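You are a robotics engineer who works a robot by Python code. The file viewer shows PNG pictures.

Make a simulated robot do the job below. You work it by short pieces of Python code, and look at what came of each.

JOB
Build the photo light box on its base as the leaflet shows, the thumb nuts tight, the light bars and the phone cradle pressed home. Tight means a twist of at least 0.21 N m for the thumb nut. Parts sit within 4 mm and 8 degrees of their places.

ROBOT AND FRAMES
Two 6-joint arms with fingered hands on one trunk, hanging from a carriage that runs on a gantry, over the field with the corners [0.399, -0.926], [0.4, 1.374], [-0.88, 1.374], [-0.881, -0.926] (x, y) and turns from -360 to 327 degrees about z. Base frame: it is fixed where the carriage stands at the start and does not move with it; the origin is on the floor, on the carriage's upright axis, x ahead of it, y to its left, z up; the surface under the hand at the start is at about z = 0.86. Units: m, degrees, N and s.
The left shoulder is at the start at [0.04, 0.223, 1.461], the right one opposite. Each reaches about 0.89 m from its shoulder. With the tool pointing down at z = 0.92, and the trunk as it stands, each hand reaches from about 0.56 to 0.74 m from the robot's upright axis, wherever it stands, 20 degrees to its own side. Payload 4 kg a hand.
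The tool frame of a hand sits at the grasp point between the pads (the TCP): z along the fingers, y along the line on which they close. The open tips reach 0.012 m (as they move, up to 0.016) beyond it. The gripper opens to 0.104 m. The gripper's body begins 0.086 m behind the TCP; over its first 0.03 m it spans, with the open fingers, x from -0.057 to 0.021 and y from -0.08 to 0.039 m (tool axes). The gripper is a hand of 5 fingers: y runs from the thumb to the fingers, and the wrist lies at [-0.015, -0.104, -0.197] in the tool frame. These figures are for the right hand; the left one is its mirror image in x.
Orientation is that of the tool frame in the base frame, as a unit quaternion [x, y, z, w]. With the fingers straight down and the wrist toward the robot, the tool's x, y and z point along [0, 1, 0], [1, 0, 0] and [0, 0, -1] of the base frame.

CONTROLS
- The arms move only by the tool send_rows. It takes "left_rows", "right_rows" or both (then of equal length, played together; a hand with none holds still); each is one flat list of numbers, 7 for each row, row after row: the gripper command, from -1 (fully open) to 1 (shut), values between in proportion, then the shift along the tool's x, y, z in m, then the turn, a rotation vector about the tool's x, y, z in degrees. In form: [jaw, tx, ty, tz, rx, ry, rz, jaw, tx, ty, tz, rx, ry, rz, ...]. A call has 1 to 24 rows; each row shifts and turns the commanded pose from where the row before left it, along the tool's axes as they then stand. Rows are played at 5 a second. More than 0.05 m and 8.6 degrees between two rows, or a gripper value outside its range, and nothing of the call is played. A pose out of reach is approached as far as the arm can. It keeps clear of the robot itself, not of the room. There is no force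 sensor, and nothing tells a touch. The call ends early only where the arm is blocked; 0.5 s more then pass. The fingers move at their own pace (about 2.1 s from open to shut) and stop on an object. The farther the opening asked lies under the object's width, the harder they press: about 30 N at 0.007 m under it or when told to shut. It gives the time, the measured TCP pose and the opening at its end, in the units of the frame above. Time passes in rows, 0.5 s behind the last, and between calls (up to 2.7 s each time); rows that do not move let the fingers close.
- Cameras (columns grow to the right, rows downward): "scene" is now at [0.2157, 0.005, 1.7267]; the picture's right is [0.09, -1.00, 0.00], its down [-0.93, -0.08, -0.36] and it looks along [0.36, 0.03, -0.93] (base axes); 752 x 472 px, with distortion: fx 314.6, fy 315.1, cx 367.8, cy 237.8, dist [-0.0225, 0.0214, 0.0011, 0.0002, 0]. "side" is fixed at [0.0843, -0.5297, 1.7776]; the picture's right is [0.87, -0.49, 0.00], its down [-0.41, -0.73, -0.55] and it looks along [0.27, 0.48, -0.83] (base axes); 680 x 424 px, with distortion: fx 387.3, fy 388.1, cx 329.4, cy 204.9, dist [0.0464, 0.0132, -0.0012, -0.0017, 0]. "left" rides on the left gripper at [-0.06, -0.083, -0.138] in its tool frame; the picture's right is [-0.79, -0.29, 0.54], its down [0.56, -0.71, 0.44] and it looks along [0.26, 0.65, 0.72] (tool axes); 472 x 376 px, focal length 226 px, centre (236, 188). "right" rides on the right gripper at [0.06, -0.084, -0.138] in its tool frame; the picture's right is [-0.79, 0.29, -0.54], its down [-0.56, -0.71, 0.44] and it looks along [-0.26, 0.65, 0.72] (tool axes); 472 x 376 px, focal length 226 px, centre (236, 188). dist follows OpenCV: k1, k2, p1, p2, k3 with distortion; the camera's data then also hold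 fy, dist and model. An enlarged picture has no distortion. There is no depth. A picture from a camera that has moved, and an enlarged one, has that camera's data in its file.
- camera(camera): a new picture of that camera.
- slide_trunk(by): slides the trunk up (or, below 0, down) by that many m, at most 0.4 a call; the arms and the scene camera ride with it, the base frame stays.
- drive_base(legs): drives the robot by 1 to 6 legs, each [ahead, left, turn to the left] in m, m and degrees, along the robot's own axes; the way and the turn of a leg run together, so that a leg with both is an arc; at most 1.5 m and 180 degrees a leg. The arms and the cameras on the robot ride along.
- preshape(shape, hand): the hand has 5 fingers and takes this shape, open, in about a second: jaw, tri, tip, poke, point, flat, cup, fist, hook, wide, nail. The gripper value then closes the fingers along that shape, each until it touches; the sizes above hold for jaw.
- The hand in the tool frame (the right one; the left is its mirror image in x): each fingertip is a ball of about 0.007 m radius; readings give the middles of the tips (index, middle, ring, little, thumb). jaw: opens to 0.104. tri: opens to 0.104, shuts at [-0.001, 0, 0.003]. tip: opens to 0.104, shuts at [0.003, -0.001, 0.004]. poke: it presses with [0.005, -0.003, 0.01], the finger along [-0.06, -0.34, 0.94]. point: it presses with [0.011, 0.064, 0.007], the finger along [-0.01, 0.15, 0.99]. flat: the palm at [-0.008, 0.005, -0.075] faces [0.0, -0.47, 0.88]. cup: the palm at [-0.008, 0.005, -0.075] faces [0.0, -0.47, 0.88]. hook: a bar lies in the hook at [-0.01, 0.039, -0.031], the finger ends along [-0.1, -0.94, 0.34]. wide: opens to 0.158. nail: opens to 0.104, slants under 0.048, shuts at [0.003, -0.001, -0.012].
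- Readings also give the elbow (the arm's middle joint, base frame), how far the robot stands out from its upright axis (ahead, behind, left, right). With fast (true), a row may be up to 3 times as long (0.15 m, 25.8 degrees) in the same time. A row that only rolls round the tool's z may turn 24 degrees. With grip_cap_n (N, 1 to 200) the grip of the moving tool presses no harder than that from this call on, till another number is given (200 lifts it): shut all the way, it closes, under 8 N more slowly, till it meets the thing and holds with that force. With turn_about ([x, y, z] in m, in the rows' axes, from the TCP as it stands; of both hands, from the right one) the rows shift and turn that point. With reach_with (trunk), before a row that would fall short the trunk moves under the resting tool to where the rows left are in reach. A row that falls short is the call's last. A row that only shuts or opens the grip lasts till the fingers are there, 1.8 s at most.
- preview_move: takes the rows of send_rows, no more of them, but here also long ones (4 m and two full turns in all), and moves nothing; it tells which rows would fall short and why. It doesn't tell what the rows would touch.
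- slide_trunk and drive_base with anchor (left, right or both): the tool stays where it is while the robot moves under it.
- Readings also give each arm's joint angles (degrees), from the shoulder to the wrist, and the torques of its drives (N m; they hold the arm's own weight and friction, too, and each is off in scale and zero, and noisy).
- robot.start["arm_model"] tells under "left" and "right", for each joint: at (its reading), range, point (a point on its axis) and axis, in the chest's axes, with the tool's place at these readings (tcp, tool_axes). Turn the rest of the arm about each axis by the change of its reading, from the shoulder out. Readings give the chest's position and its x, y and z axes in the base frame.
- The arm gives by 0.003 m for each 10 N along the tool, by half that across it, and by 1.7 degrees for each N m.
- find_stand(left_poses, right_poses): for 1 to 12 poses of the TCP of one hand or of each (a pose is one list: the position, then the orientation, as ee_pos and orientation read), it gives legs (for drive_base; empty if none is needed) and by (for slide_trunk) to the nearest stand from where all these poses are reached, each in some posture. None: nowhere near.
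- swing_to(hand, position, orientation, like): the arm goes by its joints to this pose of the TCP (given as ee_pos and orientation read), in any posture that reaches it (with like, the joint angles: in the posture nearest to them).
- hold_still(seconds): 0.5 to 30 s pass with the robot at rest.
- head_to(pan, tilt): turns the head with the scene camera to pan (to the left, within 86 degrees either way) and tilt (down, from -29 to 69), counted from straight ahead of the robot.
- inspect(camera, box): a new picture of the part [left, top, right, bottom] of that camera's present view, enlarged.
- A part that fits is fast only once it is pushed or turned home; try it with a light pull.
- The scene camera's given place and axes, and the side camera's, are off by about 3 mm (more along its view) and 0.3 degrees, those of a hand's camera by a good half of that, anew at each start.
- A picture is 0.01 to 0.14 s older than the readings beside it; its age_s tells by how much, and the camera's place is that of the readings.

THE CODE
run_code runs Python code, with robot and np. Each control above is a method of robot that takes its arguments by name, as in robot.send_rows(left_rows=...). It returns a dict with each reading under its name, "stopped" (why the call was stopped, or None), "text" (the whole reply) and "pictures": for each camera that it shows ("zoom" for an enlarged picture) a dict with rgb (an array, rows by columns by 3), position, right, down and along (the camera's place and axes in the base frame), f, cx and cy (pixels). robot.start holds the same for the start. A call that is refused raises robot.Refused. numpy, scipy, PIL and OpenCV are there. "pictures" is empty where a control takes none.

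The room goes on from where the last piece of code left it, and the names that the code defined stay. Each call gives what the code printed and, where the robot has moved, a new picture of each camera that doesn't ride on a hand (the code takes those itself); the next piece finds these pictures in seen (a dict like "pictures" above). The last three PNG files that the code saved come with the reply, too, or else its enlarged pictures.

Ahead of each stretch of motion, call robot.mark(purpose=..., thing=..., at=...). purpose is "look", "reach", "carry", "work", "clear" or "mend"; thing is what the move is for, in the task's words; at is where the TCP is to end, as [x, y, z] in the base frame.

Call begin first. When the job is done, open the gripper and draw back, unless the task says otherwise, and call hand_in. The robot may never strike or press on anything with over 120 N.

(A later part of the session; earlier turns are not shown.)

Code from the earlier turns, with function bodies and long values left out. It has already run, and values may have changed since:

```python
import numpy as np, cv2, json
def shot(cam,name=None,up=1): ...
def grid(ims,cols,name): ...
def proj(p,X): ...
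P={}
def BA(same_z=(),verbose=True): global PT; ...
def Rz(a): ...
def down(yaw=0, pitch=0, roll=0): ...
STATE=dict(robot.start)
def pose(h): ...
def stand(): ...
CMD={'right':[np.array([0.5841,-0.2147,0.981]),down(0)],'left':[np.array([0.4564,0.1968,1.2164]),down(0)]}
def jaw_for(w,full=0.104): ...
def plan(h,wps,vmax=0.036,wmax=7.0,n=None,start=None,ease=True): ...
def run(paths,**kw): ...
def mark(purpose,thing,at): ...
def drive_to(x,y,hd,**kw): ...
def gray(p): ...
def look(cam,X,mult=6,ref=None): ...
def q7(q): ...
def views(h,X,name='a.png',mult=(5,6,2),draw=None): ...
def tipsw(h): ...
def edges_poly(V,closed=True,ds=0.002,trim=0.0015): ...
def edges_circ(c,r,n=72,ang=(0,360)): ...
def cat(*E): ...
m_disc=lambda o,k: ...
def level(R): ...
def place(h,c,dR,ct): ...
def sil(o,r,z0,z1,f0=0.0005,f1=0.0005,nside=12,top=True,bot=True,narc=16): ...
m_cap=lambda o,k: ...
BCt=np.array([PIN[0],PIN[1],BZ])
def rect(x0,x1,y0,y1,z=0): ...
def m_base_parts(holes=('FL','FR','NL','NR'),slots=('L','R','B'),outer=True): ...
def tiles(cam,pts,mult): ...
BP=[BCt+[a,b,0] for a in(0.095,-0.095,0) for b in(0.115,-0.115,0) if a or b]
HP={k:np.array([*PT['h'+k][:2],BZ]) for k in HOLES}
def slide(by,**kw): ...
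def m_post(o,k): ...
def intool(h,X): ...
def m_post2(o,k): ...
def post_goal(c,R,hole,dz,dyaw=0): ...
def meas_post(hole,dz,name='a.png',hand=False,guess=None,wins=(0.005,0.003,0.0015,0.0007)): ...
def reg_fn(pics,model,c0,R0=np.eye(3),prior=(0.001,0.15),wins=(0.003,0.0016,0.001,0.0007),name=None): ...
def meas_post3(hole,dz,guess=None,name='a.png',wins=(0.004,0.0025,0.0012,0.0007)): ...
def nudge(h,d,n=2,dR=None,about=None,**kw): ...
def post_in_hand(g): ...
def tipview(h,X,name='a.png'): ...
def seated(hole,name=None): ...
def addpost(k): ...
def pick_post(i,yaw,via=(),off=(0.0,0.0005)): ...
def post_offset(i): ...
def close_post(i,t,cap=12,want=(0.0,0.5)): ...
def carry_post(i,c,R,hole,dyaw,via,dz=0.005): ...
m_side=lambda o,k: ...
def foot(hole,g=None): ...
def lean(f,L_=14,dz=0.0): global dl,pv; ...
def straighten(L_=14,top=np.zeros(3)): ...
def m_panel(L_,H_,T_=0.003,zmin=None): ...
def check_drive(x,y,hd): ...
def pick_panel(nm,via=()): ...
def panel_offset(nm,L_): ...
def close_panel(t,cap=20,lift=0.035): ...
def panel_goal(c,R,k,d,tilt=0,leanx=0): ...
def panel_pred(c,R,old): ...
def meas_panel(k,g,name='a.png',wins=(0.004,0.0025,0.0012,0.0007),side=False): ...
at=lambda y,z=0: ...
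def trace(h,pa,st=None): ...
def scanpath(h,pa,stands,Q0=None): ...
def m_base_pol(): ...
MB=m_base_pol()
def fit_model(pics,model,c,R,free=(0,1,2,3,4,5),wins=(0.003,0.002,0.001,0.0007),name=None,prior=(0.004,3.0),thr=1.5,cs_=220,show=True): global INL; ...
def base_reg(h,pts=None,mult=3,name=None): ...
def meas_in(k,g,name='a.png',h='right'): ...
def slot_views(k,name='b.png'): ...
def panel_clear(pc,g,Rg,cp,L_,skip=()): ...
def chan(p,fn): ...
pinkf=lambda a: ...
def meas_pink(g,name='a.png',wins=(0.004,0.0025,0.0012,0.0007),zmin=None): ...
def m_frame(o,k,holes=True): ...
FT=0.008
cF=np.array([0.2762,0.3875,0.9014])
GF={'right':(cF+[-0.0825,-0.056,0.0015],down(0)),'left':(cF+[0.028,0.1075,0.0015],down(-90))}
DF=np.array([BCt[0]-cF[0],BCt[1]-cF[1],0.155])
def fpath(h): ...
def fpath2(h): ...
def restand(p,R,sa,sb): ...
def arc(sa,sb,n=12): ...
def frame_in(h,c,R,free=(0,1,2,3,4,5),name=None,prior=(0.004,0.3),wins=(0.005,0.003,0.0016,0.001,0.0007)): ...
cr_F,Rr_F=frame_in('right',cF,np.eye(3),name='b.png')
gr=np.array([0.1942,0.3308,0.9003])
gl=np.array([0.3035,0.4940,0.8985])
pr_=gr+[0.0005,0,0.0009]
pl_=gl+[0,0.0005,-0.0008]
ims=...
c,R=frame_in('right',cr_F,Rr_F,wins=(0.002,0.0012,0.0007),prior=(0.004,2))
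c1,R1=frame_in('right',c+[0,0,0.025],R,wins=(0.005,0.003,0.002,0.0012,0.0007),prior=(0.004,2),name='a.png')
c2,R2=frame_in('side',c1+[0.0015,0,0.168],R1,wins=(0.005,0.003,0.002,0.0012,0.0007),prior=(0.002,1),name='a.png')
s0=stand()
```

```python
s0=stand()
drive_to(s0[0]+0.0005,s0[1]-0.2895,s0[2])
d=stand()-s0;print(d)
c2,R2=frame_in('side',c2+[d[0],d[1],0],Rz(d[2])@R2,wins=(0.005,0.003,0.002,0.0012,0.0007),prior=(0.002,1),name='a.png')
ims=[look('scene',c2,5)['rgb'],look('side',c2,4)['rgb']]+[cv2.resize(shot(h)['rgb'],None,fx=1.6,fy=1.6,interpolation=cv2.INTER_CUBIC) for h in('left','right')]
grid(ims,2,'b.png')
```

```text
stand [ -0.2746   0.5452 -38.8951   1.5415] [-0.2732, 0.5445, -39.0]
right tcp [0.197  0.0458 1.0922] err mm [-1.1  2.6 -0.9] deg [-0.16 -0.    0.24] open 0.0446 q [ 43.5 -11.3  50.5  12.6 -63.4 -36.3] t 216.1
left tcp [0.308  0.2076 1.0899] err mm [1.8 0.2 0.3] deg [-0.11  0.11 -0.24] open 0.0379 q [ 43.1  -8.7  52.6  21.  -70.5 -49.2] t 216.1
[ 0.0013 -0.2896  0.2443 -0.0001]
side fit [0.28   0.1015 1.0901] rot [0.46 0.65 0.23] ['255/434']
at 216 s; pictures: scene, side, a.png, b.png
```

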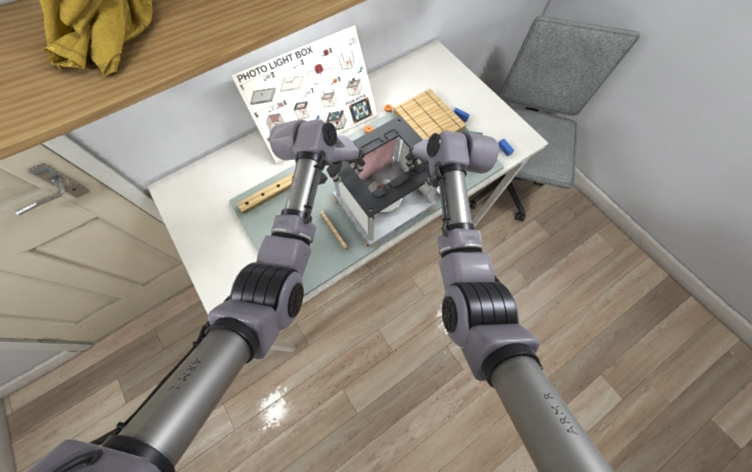

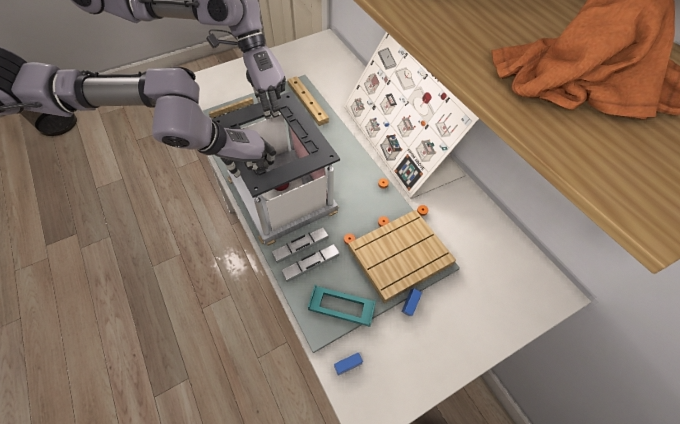

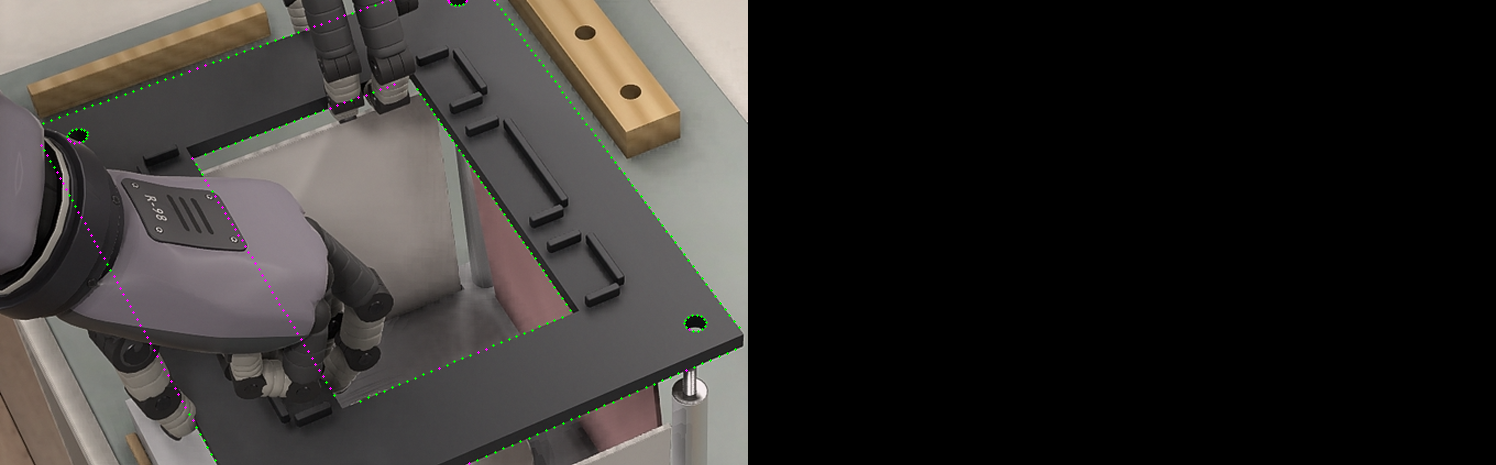

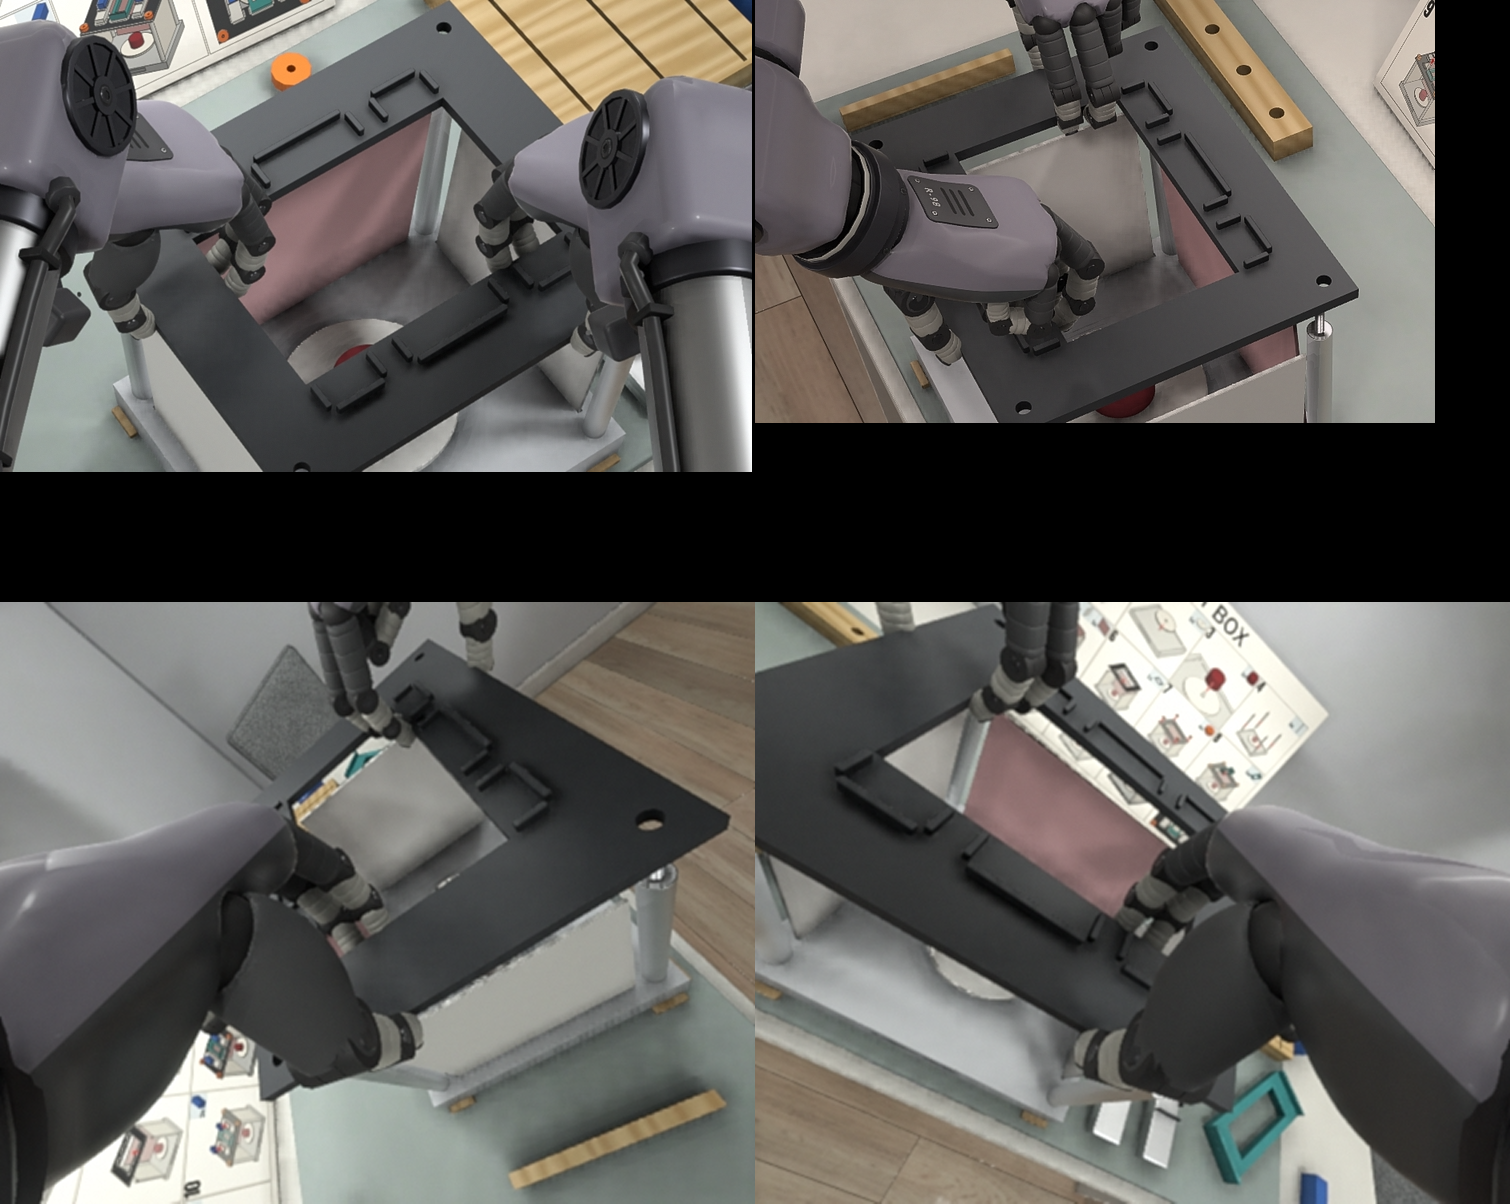

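```python
print(PT if 'PT' in globals() else '',HP,BP)
def frame_all(c,R,name='a.png',wins=(0.003,0.002,0.0012,0.0007),cams=('side','scene','left','right')):
    pics=[]
    for cam in cams:
        if cam=='side':pics+=tiles('side',[c+R@np.array(v) for v in([0.06,-0.07,0],[-0.06,-0.09,0],[0.06,0.08,0],[-0.06,0.08,0])],6)
        elif cam=='scene':
            f=reg_fn(tiles('scene',BP,6),lambda o,k:MB,BCt,wins=(0.004,0.003,0.0016,0.001,0.0007),prior=(0.0015,0.1));print('  inl',INL)
            pics+=[f(p) for p in tiles('scene',[c+R@np.array(v) for v in([0.05,-0.05,0],[-0.05,0.06,0])],6)]
        else:
            f=base_reg(cam);pics+=[f(p) for p in tiles(cam,[c+R@np.array(v) for v in([-0.07,0.09,0],[0,0,0])],1.8)]
    c,R=fit_model(pics,m_frame,c,R,name=name,prior=(0.003,1.5),wins=wins)
    for k,p in HP.items():
        v=np.array(p)[:2]-BCt[:2];print(k,((c+R@[v[0],v[1],-FT]-[p[0],p[1],1.067])*1000).round(1))
    return c,R
p=P['box3'][0];im=p['rgb'].copy();im=cv2.resize(im,None,fx=2.4,fy=2.4,interpolation=cv2.INTER_CUBIC)
for k,hp in HP.items():
    for z,r in((1.067,0.0025),(1.0485,0.007)):
        for u,v in proj(p,edges_circ([hp[0],hp[1],z],r,16)[0])*2.4:cv2.circle(im,(int(u),int(v)),1,(255,0,0),-1)
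grid([im],1,'b.png')
c,R=frame_all(c2,R2)
```

```text
{'cFL': array([0.3858, 0.2281, 0.899 ]), 'dischole': array([0.5017, 0.1583, 0.8865]), 'frhFR': array([0.3711, 0.2732, 0.9015]), 'frwFR': array([0.3307, 0.3034, 0.9015]), 'frwNR': array([0.2221, 0.3036, 0.9015]), 'hFL': array([0.371 , 0.2134, 0.899 ]), 'hFR': array([ 0.371 , -0.0163,  0.899 ]), 'hNL': array([0.1814, 0.2136, 0.899 ]), 'hNR': array([ 0.1812, -0.0161,  0.899 ]), 'leafBR': array([ 0.5901, -0.0929,  0.8643]), 'lfBL': array([0.6019, 0.001 , 0.8795]), 'lfBR': array([ 0.5977, -0.0703,  0.8797]), 'lfTL': array([ 0.632 , -0.001 ,  0.9296]), 'lfTR': array([ 0.6274, -0.0721,  0.9305]), 'nutA': array([ 0.5923, -0.1451,  0.8759]), 'nutB': array([ 0.5424, -0.0203,  0.8883]), 'nutC': array([ 0.4714, -0.1292,  0.8883]), 'nutD': array([ 0.3647, -0.1302,  0.8883]), 'pin': array([0.2761, 0.0987, 0.9257]), 'pinkTF': array([ 0.5547, -0.2907,  1.0344]), 'pinkTN': array([ 0.3558, -0.2913,  1.0351]), 'rackFL': array([ 0.56  , -0.1464,  0.9008]), 'sB_L': array([0.371 , 0.1985, 0.8989]), 'sL_F': array([0.3564, 0.2132, 0.899 ]), 'sh0': array([0.5111, 0.3058, 1.0452]), 'sh1': array([0.511 , 0.3639, 1.0452]), 'sh2': array([0.5113, 0.4223, 1.0452]), 'sh3': array([0.5112, 0.48  , 1.0452]), 'slot1F': array([ 0.5562, -0.171 ,  0.9008]), 'slot1N': array([ 0.3551, -0.1713,  0.9009]), 'w2TF': array([ 0.5345, -0.2306,  1.0342])} {'FL': array([0.371 , 0.2134, 0.899 ]), 'FR': array([ 0.371 , -0.0163,  0.899 ]), 'NL': array([0.1814, 0.2136, 0.899 ]), 'NR': array([ 0.1812, -0.0161,  0.899 ])} [array([0.3711, 0.2136, 0.899 ]), array([ 0.3711, -0.0164,  0.899 ]), array([0.3711, 0.0986, 0.899 ]), array([0.1811, 0.2136, 0.899 ]), array([ 0.1811, -0.0164,  0.899 ]), array([0.1811, 0.0986, 0.899 ]), array([0.2761, 0.2136, 0.899 ]), array([ 0.2761,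 -0.0164,  0.899 ])]
  camera off by [ 0.4  0.1 -2.1] [ 0.15 -0.28  0.12]
  inl 460
  camera off by [-1.2  3.8 -1.9] [-0.   -0.15  0.72]
  inliers 484
  camera off by [-0.7  2.1  7. ] [-0.16  0.04 -0.01]
  inliers 228
fit [0.2791 0.0994 1.0924] rot [0.28 0.68 0.25] ['164/434', '106/434', '152/434', '123/434', '133/434', '115/434', '38/434', '66/434', '30/434', '27/434']
FL [ 2.4  1.2 16.8]
FR [ 3.4  1.2 15.7]
NL [ 2.4  0.3 19.1]
NR [ 3.4  0.3 18. ]
at 216 s; pictures: b.png
```

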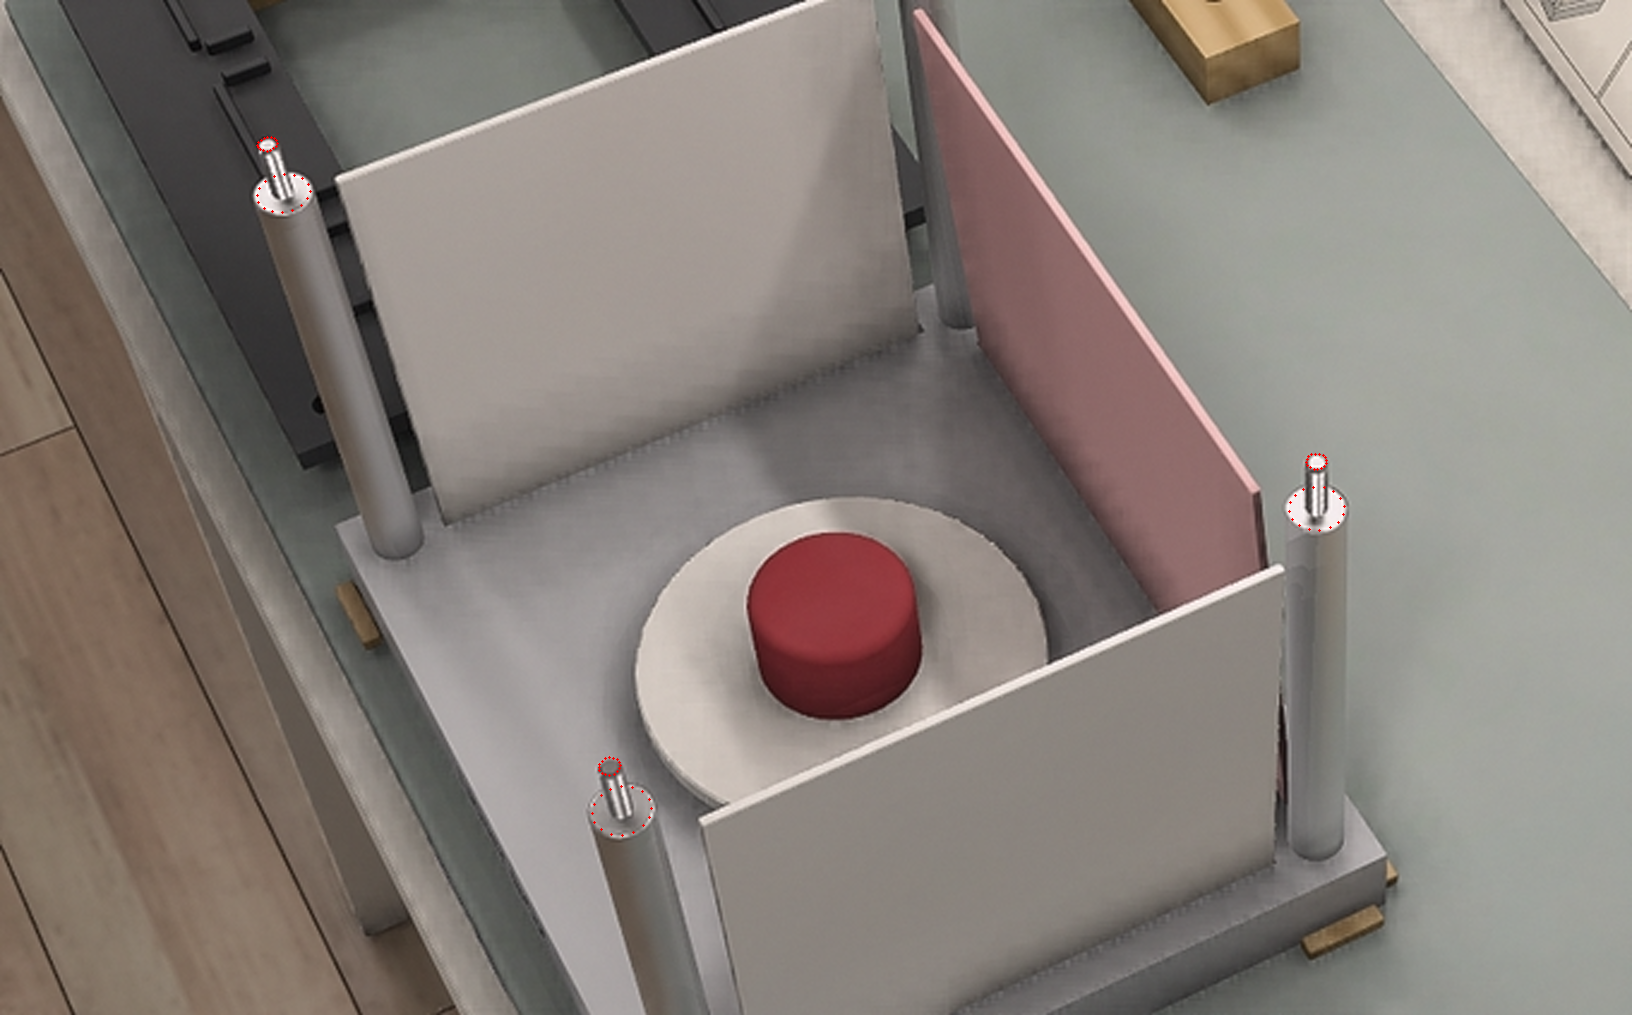

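```python
c,R=frame_all(c,R,cams=('side','scene'),wins=(0.002,0.0012,0.0007))
f=reg_fn(tiles('scene',BP,6),lambda o,k:MB,BCt,wins=(0.004,0.003,0.0016,0.001,0.0007),prior=(0.0015,0.1),name='c.png')
```

```text
camera off by [ 0.4  0.1 -2.1] [ 0.1  -0.29  0.1 ]
  inl 462
fit [0.279  0.0996 1.0922] rot [0.32 0.63 0.24] ['170/434', '101/434', '153/434', '121/434', '156/434', '139/434']
FL [ 2.3  1.4 16.8]
FR [ 3.3  1.4 15.5]
NL [ 2.4  0.6 18.9]
NR [ 3.3  0.6 17.6]
  camera off by [ 0.5  0.  -2.3] [ 0.15 -0.29  0.11]
at 216 s; pictures: a.png, c.png
```

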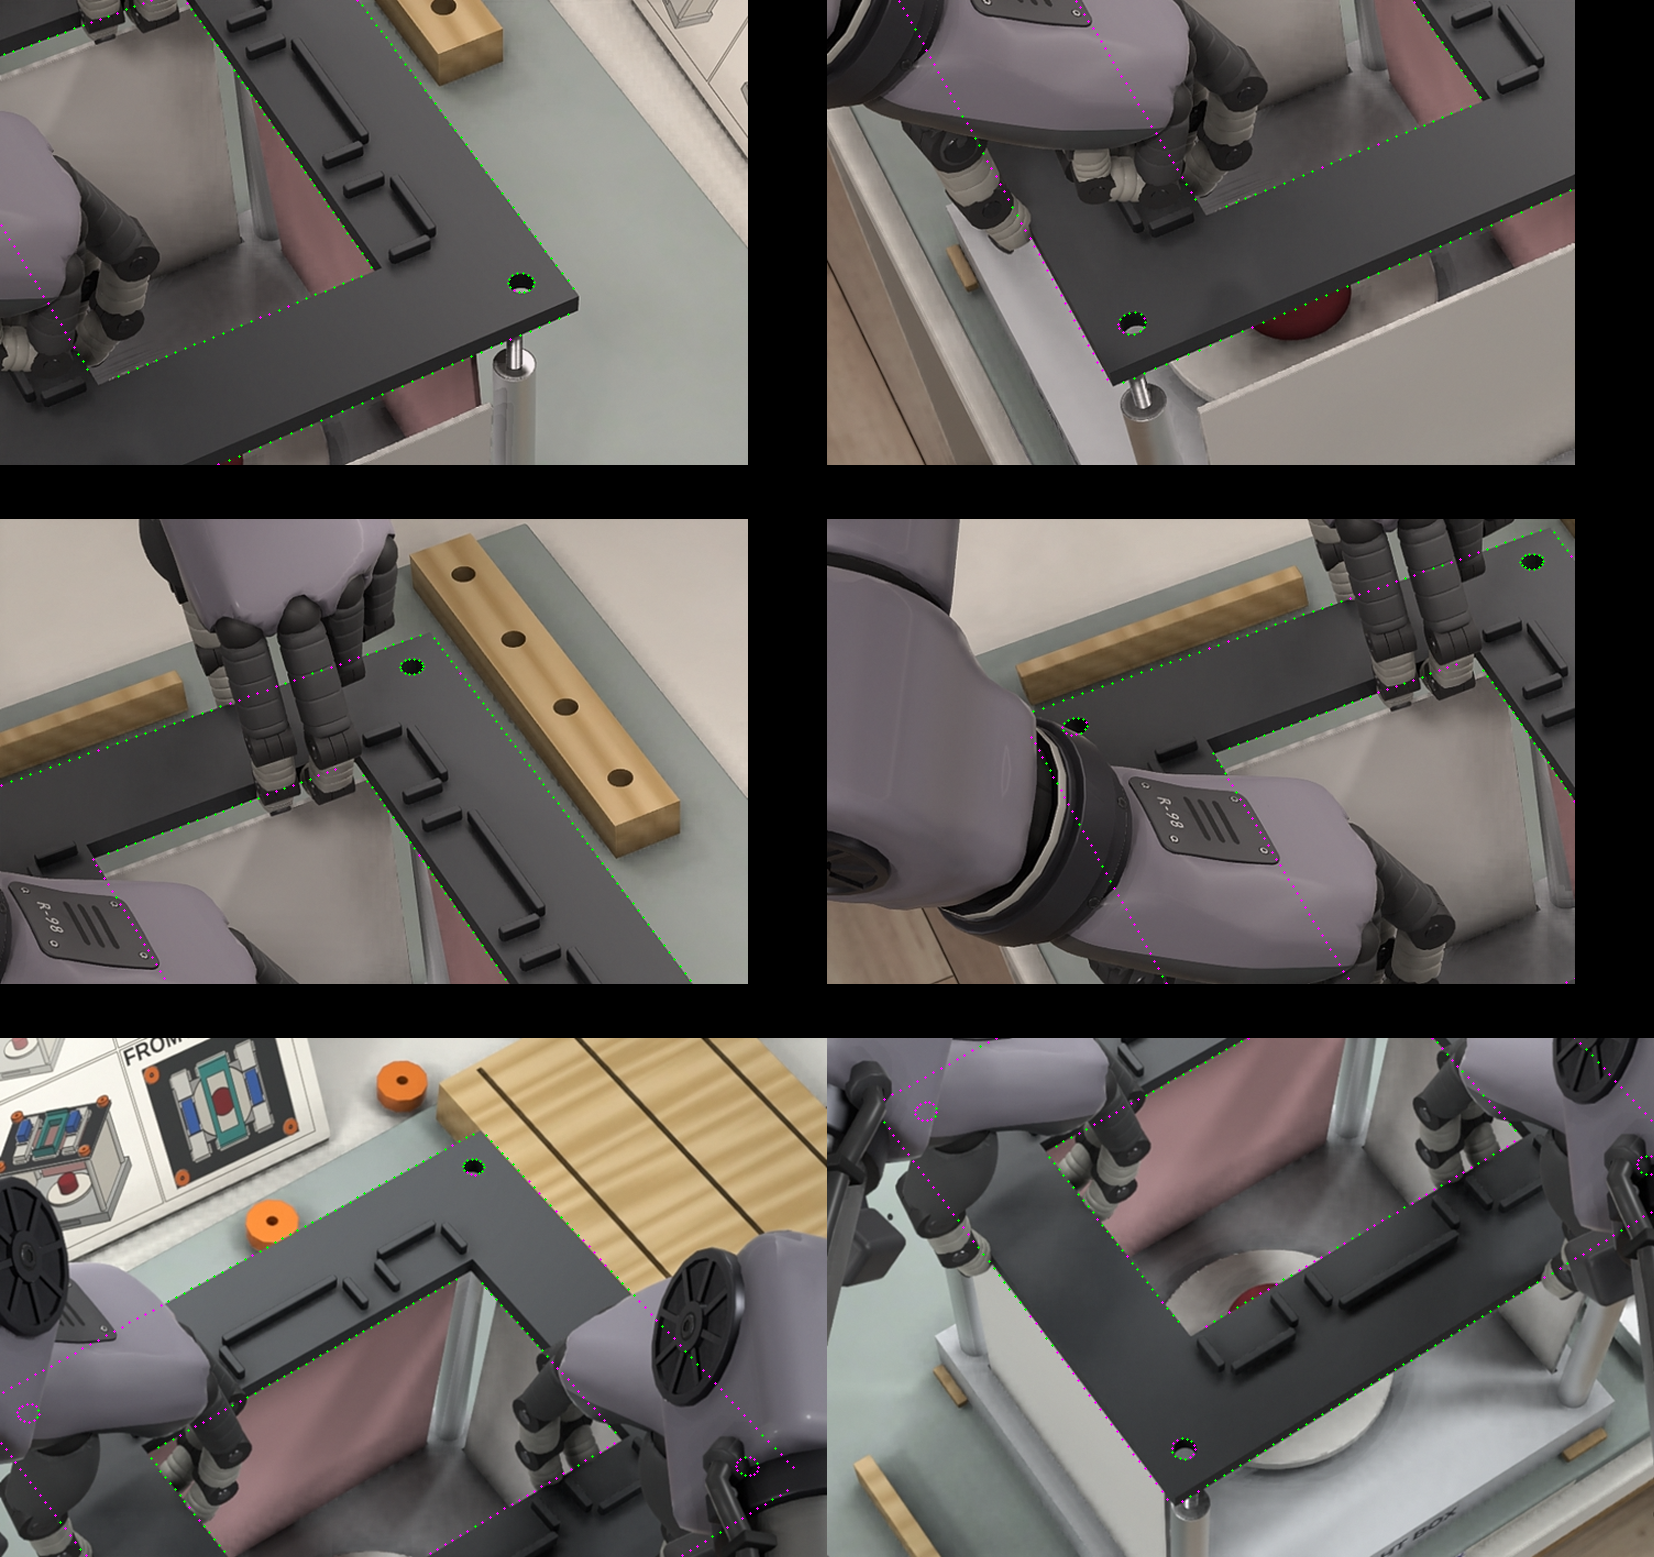

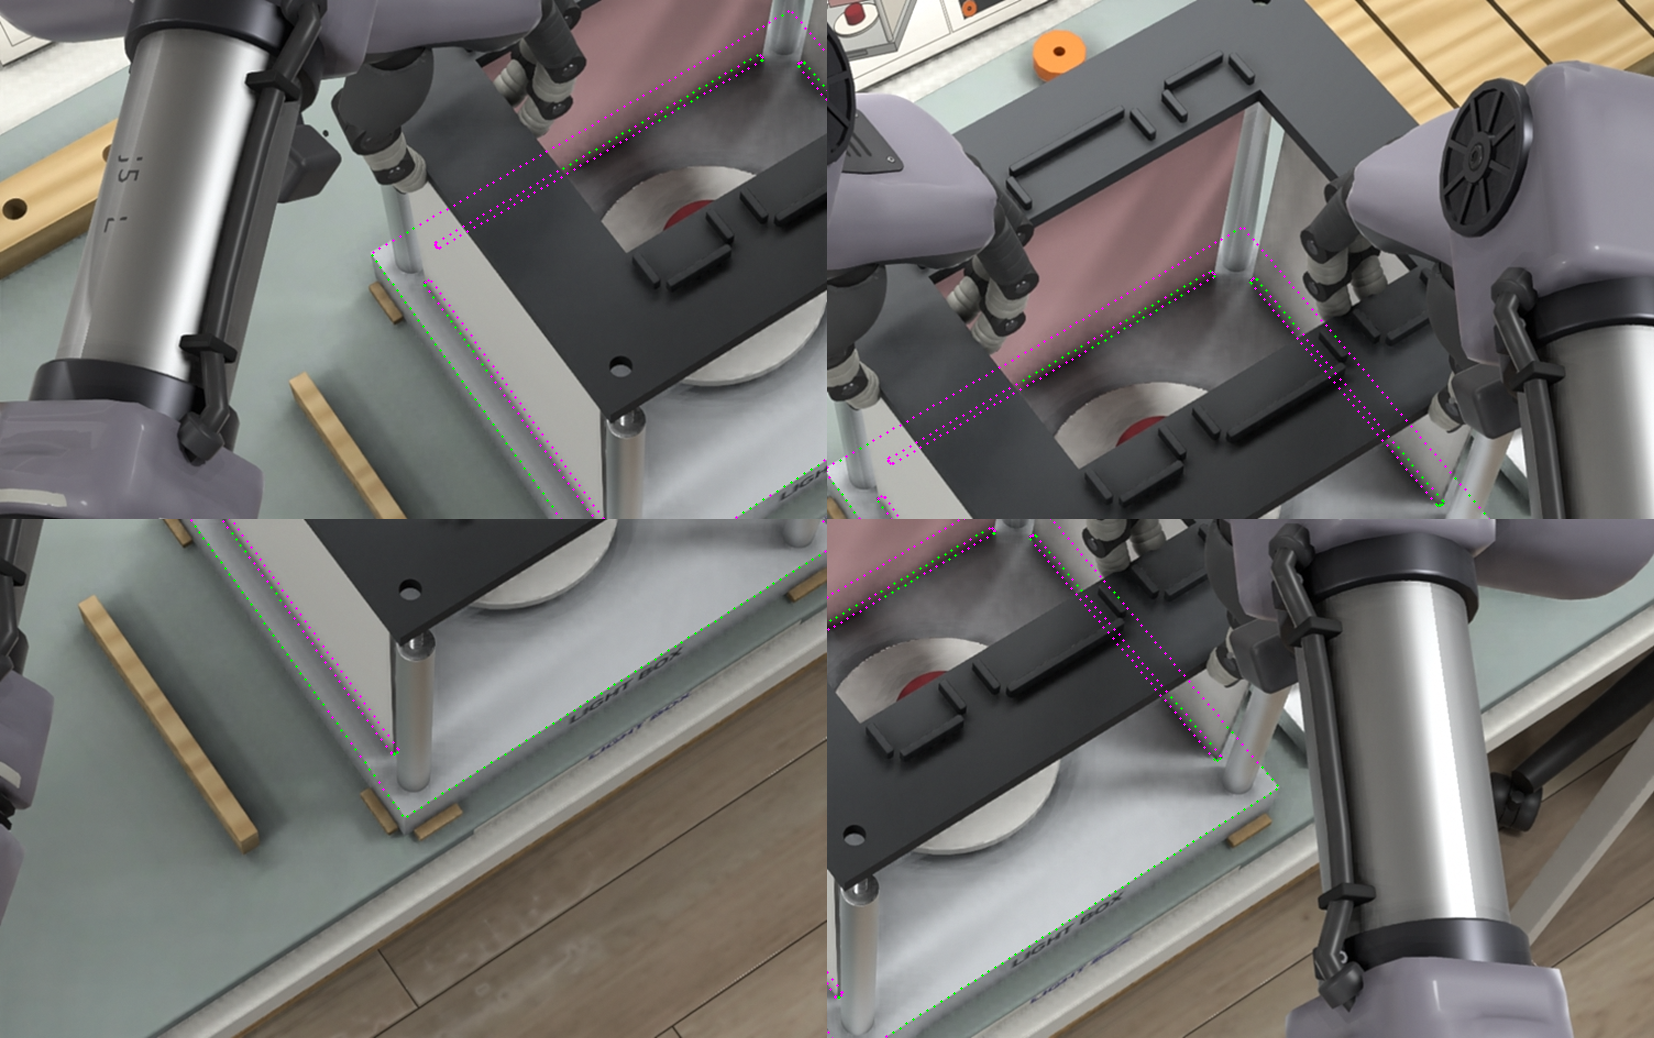

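```python
def both_to(c,R,ct,n=4,dR=None):
    dR=R.T if dR is None else dR
    run({h:plan(h,[place(h,c,dR,ct)],n=n) for h in CMD});return np.array(ct),dR@R
c,R=both_to(c,R,[BCt[0],BCt[1],1.0785],n=4)
c,R=frame_all(c,R,cams=('side','scene'),wins=(0.003,0.002,0.0012,0.0007))
```

```text
right tcp [0.1931 0.0444 1.0764] err mm [-1.9  1.8 -2.4] deg [-0.32  0.15  0.07] open 0.0447 q [ 42.2 -11.   50.2  12.8 -61.4 -37.1] t 217.4
left tcp [0.3047 0.2072 1.0765] err mm [0.9 0.9 0.9] deg [-0.25 -0.05 -0.35] open 0.0379 q [ 42.4  -8.8  51.2  21.2 -68.  -50.7] t 217.4
  camera off by [ 0.4  0.5 -1.8] [ 0.04 -0.06  0.05]
  inl 486
fit [0.2759 0.0982 1.0788] rot [-0.1   0.33 -0.32] ['164/434', '123/434', '158/434', '131/434', '191/434', '194/434']
FL [ 0.3 -1.   3.1]
FR [-1.  -1.   3.5]
NL [0.3 0.  4.2]
NR [-0.9  0.   4.6]
at 217 s; pictures: scene, side, a.png
```

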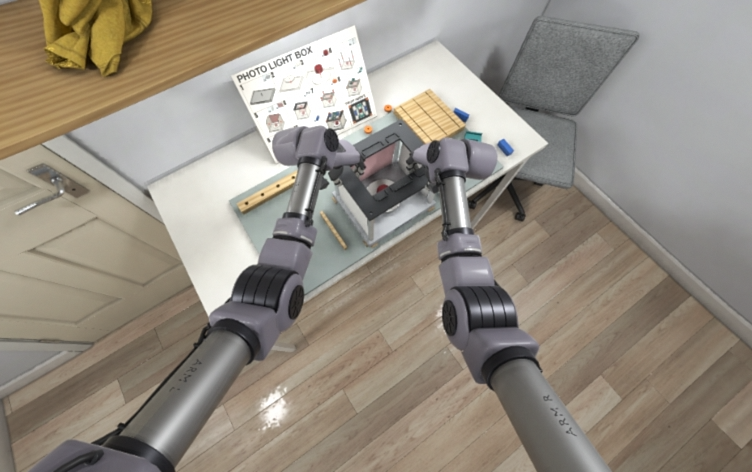

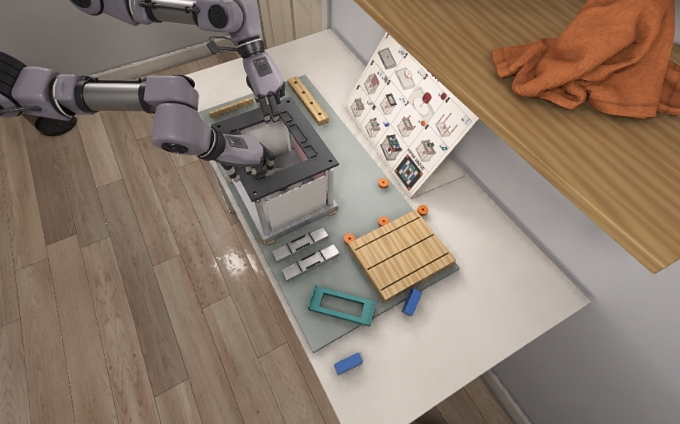

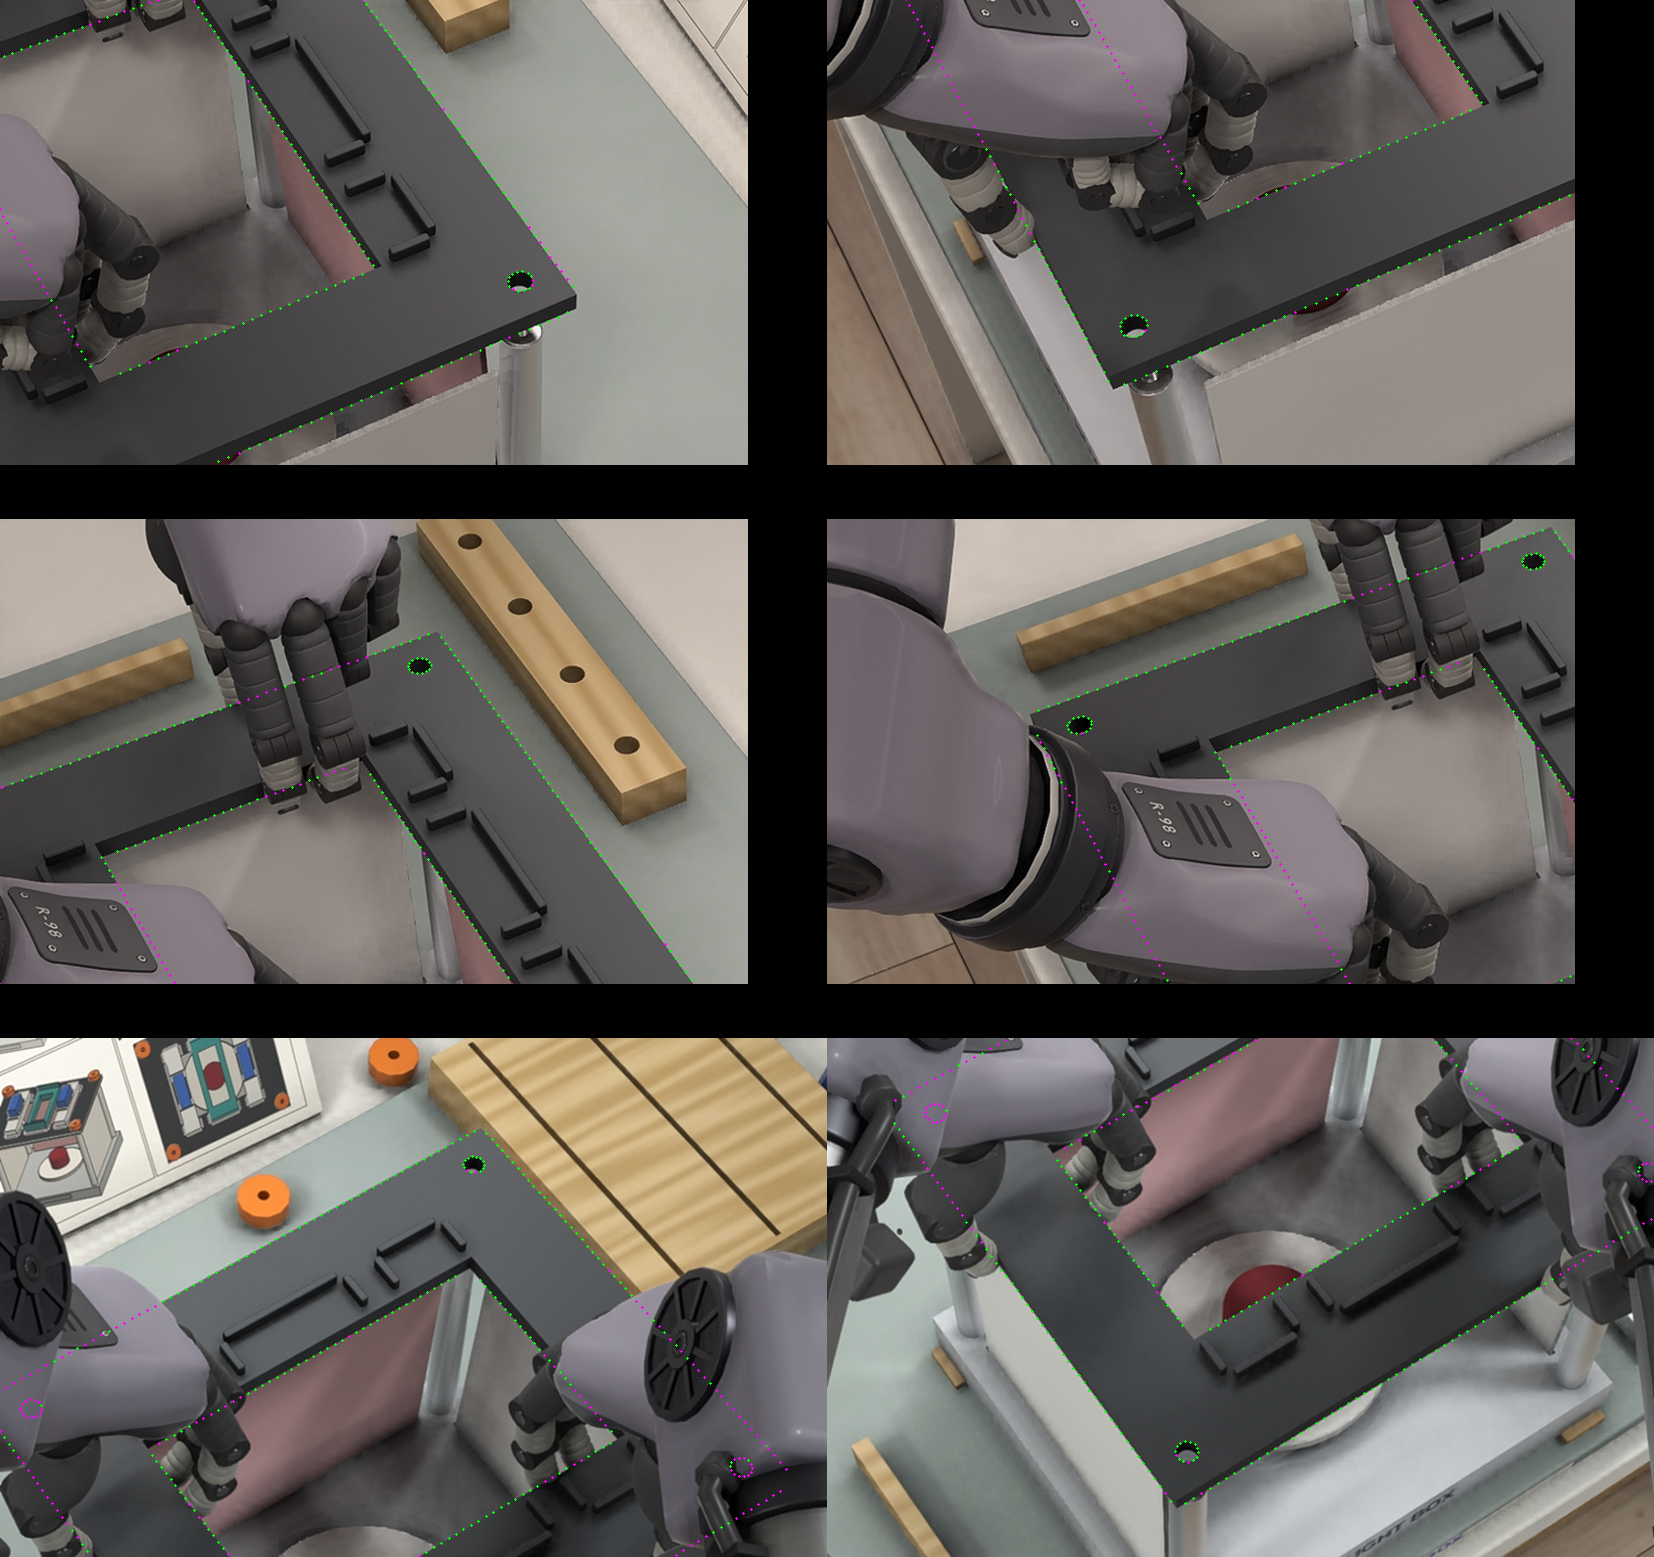

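```python
c,R=both_to(c,R,[BCt[0]+0.0001,BCt[1]+0.0001,1.0715],n=4,dR=Rz(0.28))
c,R=frame_all(c,R,cams=('side','scene'),wins=(0.003,0.002,0.0012,0.0007))
```

```text
right tcp [0.1944 0.0433 1.0697] err mm [-1.2  0.5 -1.8] deg [-0.24  0.07 -0.21] open 0.0446 q [ 43.  -10.9  47.3  13.3 -59.2 -37.7] t 219.3
left tcp [0.305  0.2078 1.0698] err mm [1.3 0.8 1.5] deg [-0.02 -0.05 -0.29] open 0.0379 q [ 42.5  -8.8  49.8  21.2 -66.7 -50.9] t 219.3
  camera off by [ 0.6  0.1 -2.8] [ 0.12 -0.25  0.11]
  inl 478
fit [0.2767 0.0983 1.071 ] rot [0.28 0.11 0.48] ['170/434', '109/434', '162/434', '128/434', '184/434', '192/434']
FL [-0.4  0.5 -3.6]
FR [ 1.5  0.5 -4.7]
NL [-0.4 -1.1 -3.2]
NR [ 1.5 -1.1 -4.4]
at 219 s; pictures: scene, side, a.png
```

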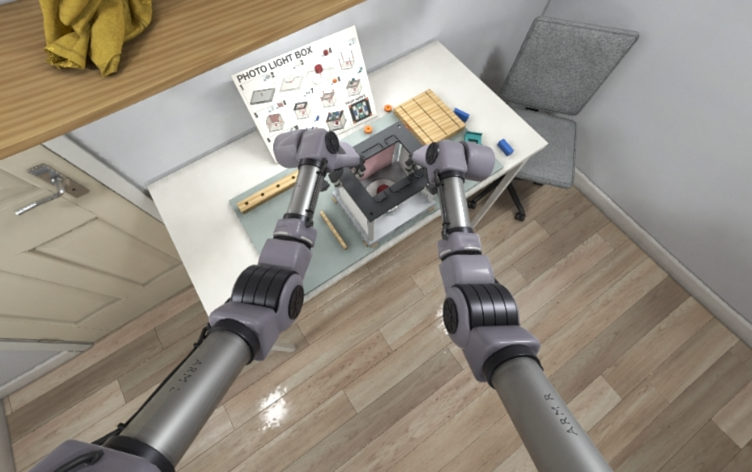

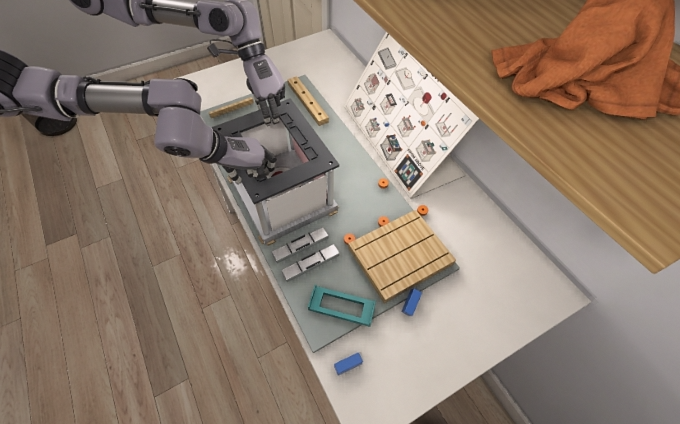

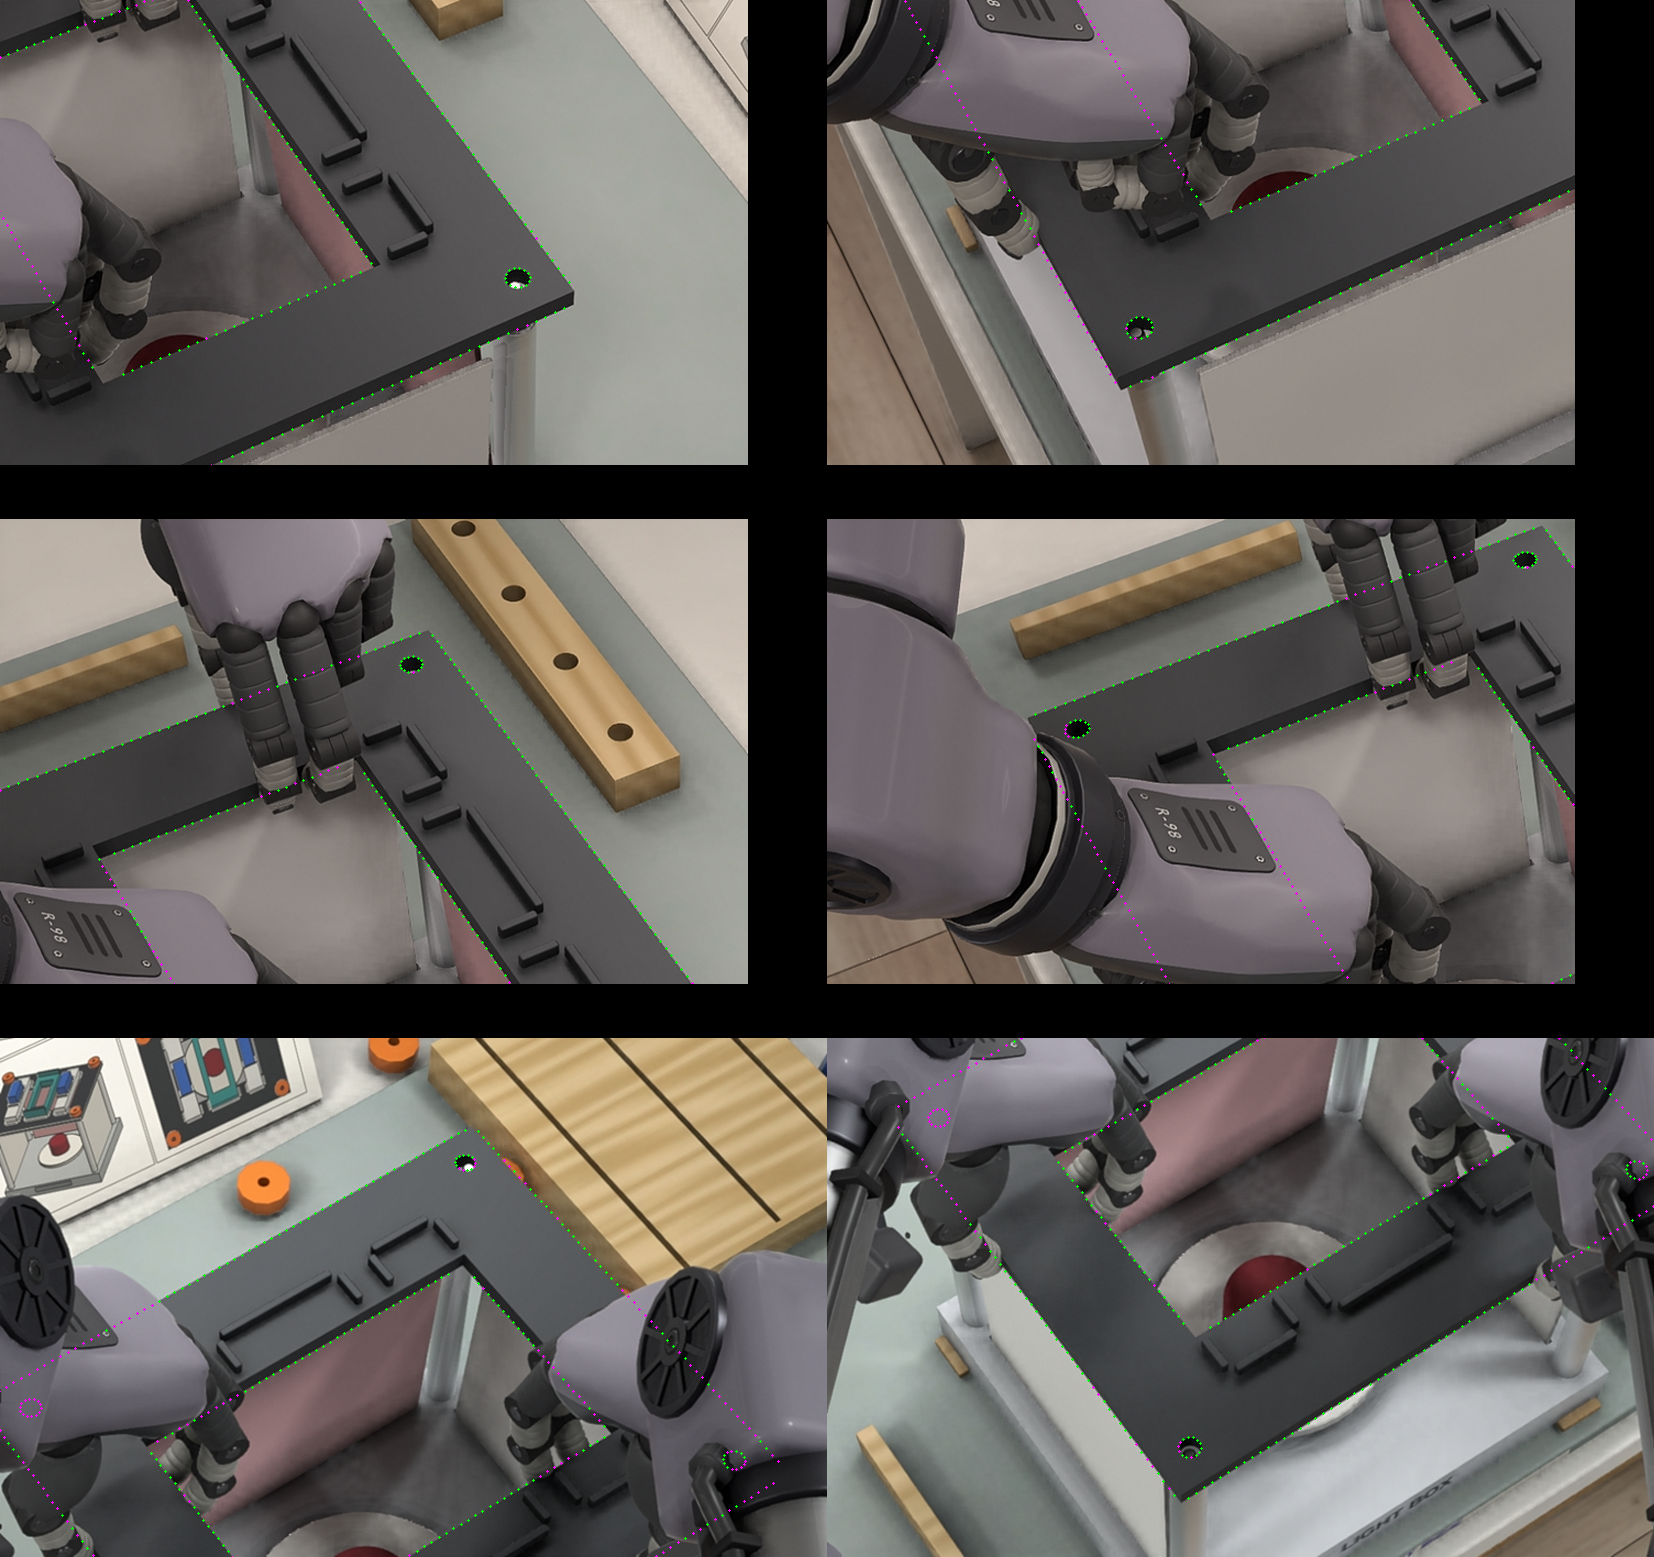

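```python
c,R=both_to(c,R,[BCt[0]+0.0002,BCt[1],1.0558],n=5,dR=Rz(-0.2))
c,R=frame_all(c+[0,0,0.0007],R,cams=('side','scene'),wins=(0.003,0.002,0.0012,0.0007))
```

```text
right tcp [0.1933 0.0459 1.0557] err mm [-1.8  2.4 -0.6] deg [-0.32 -0.01  0.07] open 0.0446 q [ 43.2 -10.8  44.5  13.9 -56.6 -38.4] t 220.8
left tcp [0.3054 0.2086 1.0536] err mm [1.7 1.3 0.6] deg [-0.13 -0.05  0.03] open 0.0377 q [ 43.   -8.5  46.4  22.1 -63.8 -52.2] t 220.8
  camera off by [ 0.3  0.4 -1.9] [ 0.08 -0.15  0.09]
  inl 448
fit [0.2769 0.0991 1.0573] rot [-0.16  0.06  0.07] ['171/434', '117/434', '157/434', '131/434', '181/434', '192/434']
FL [  0.6   0.5 -18.1]
FR [  0.9   0.5 -17.5]
NL [  0.6   0.3 -17.9]
NR [  0.9   0.3 -17.3]
at 221 s; pictures: scene, side, a.png
```

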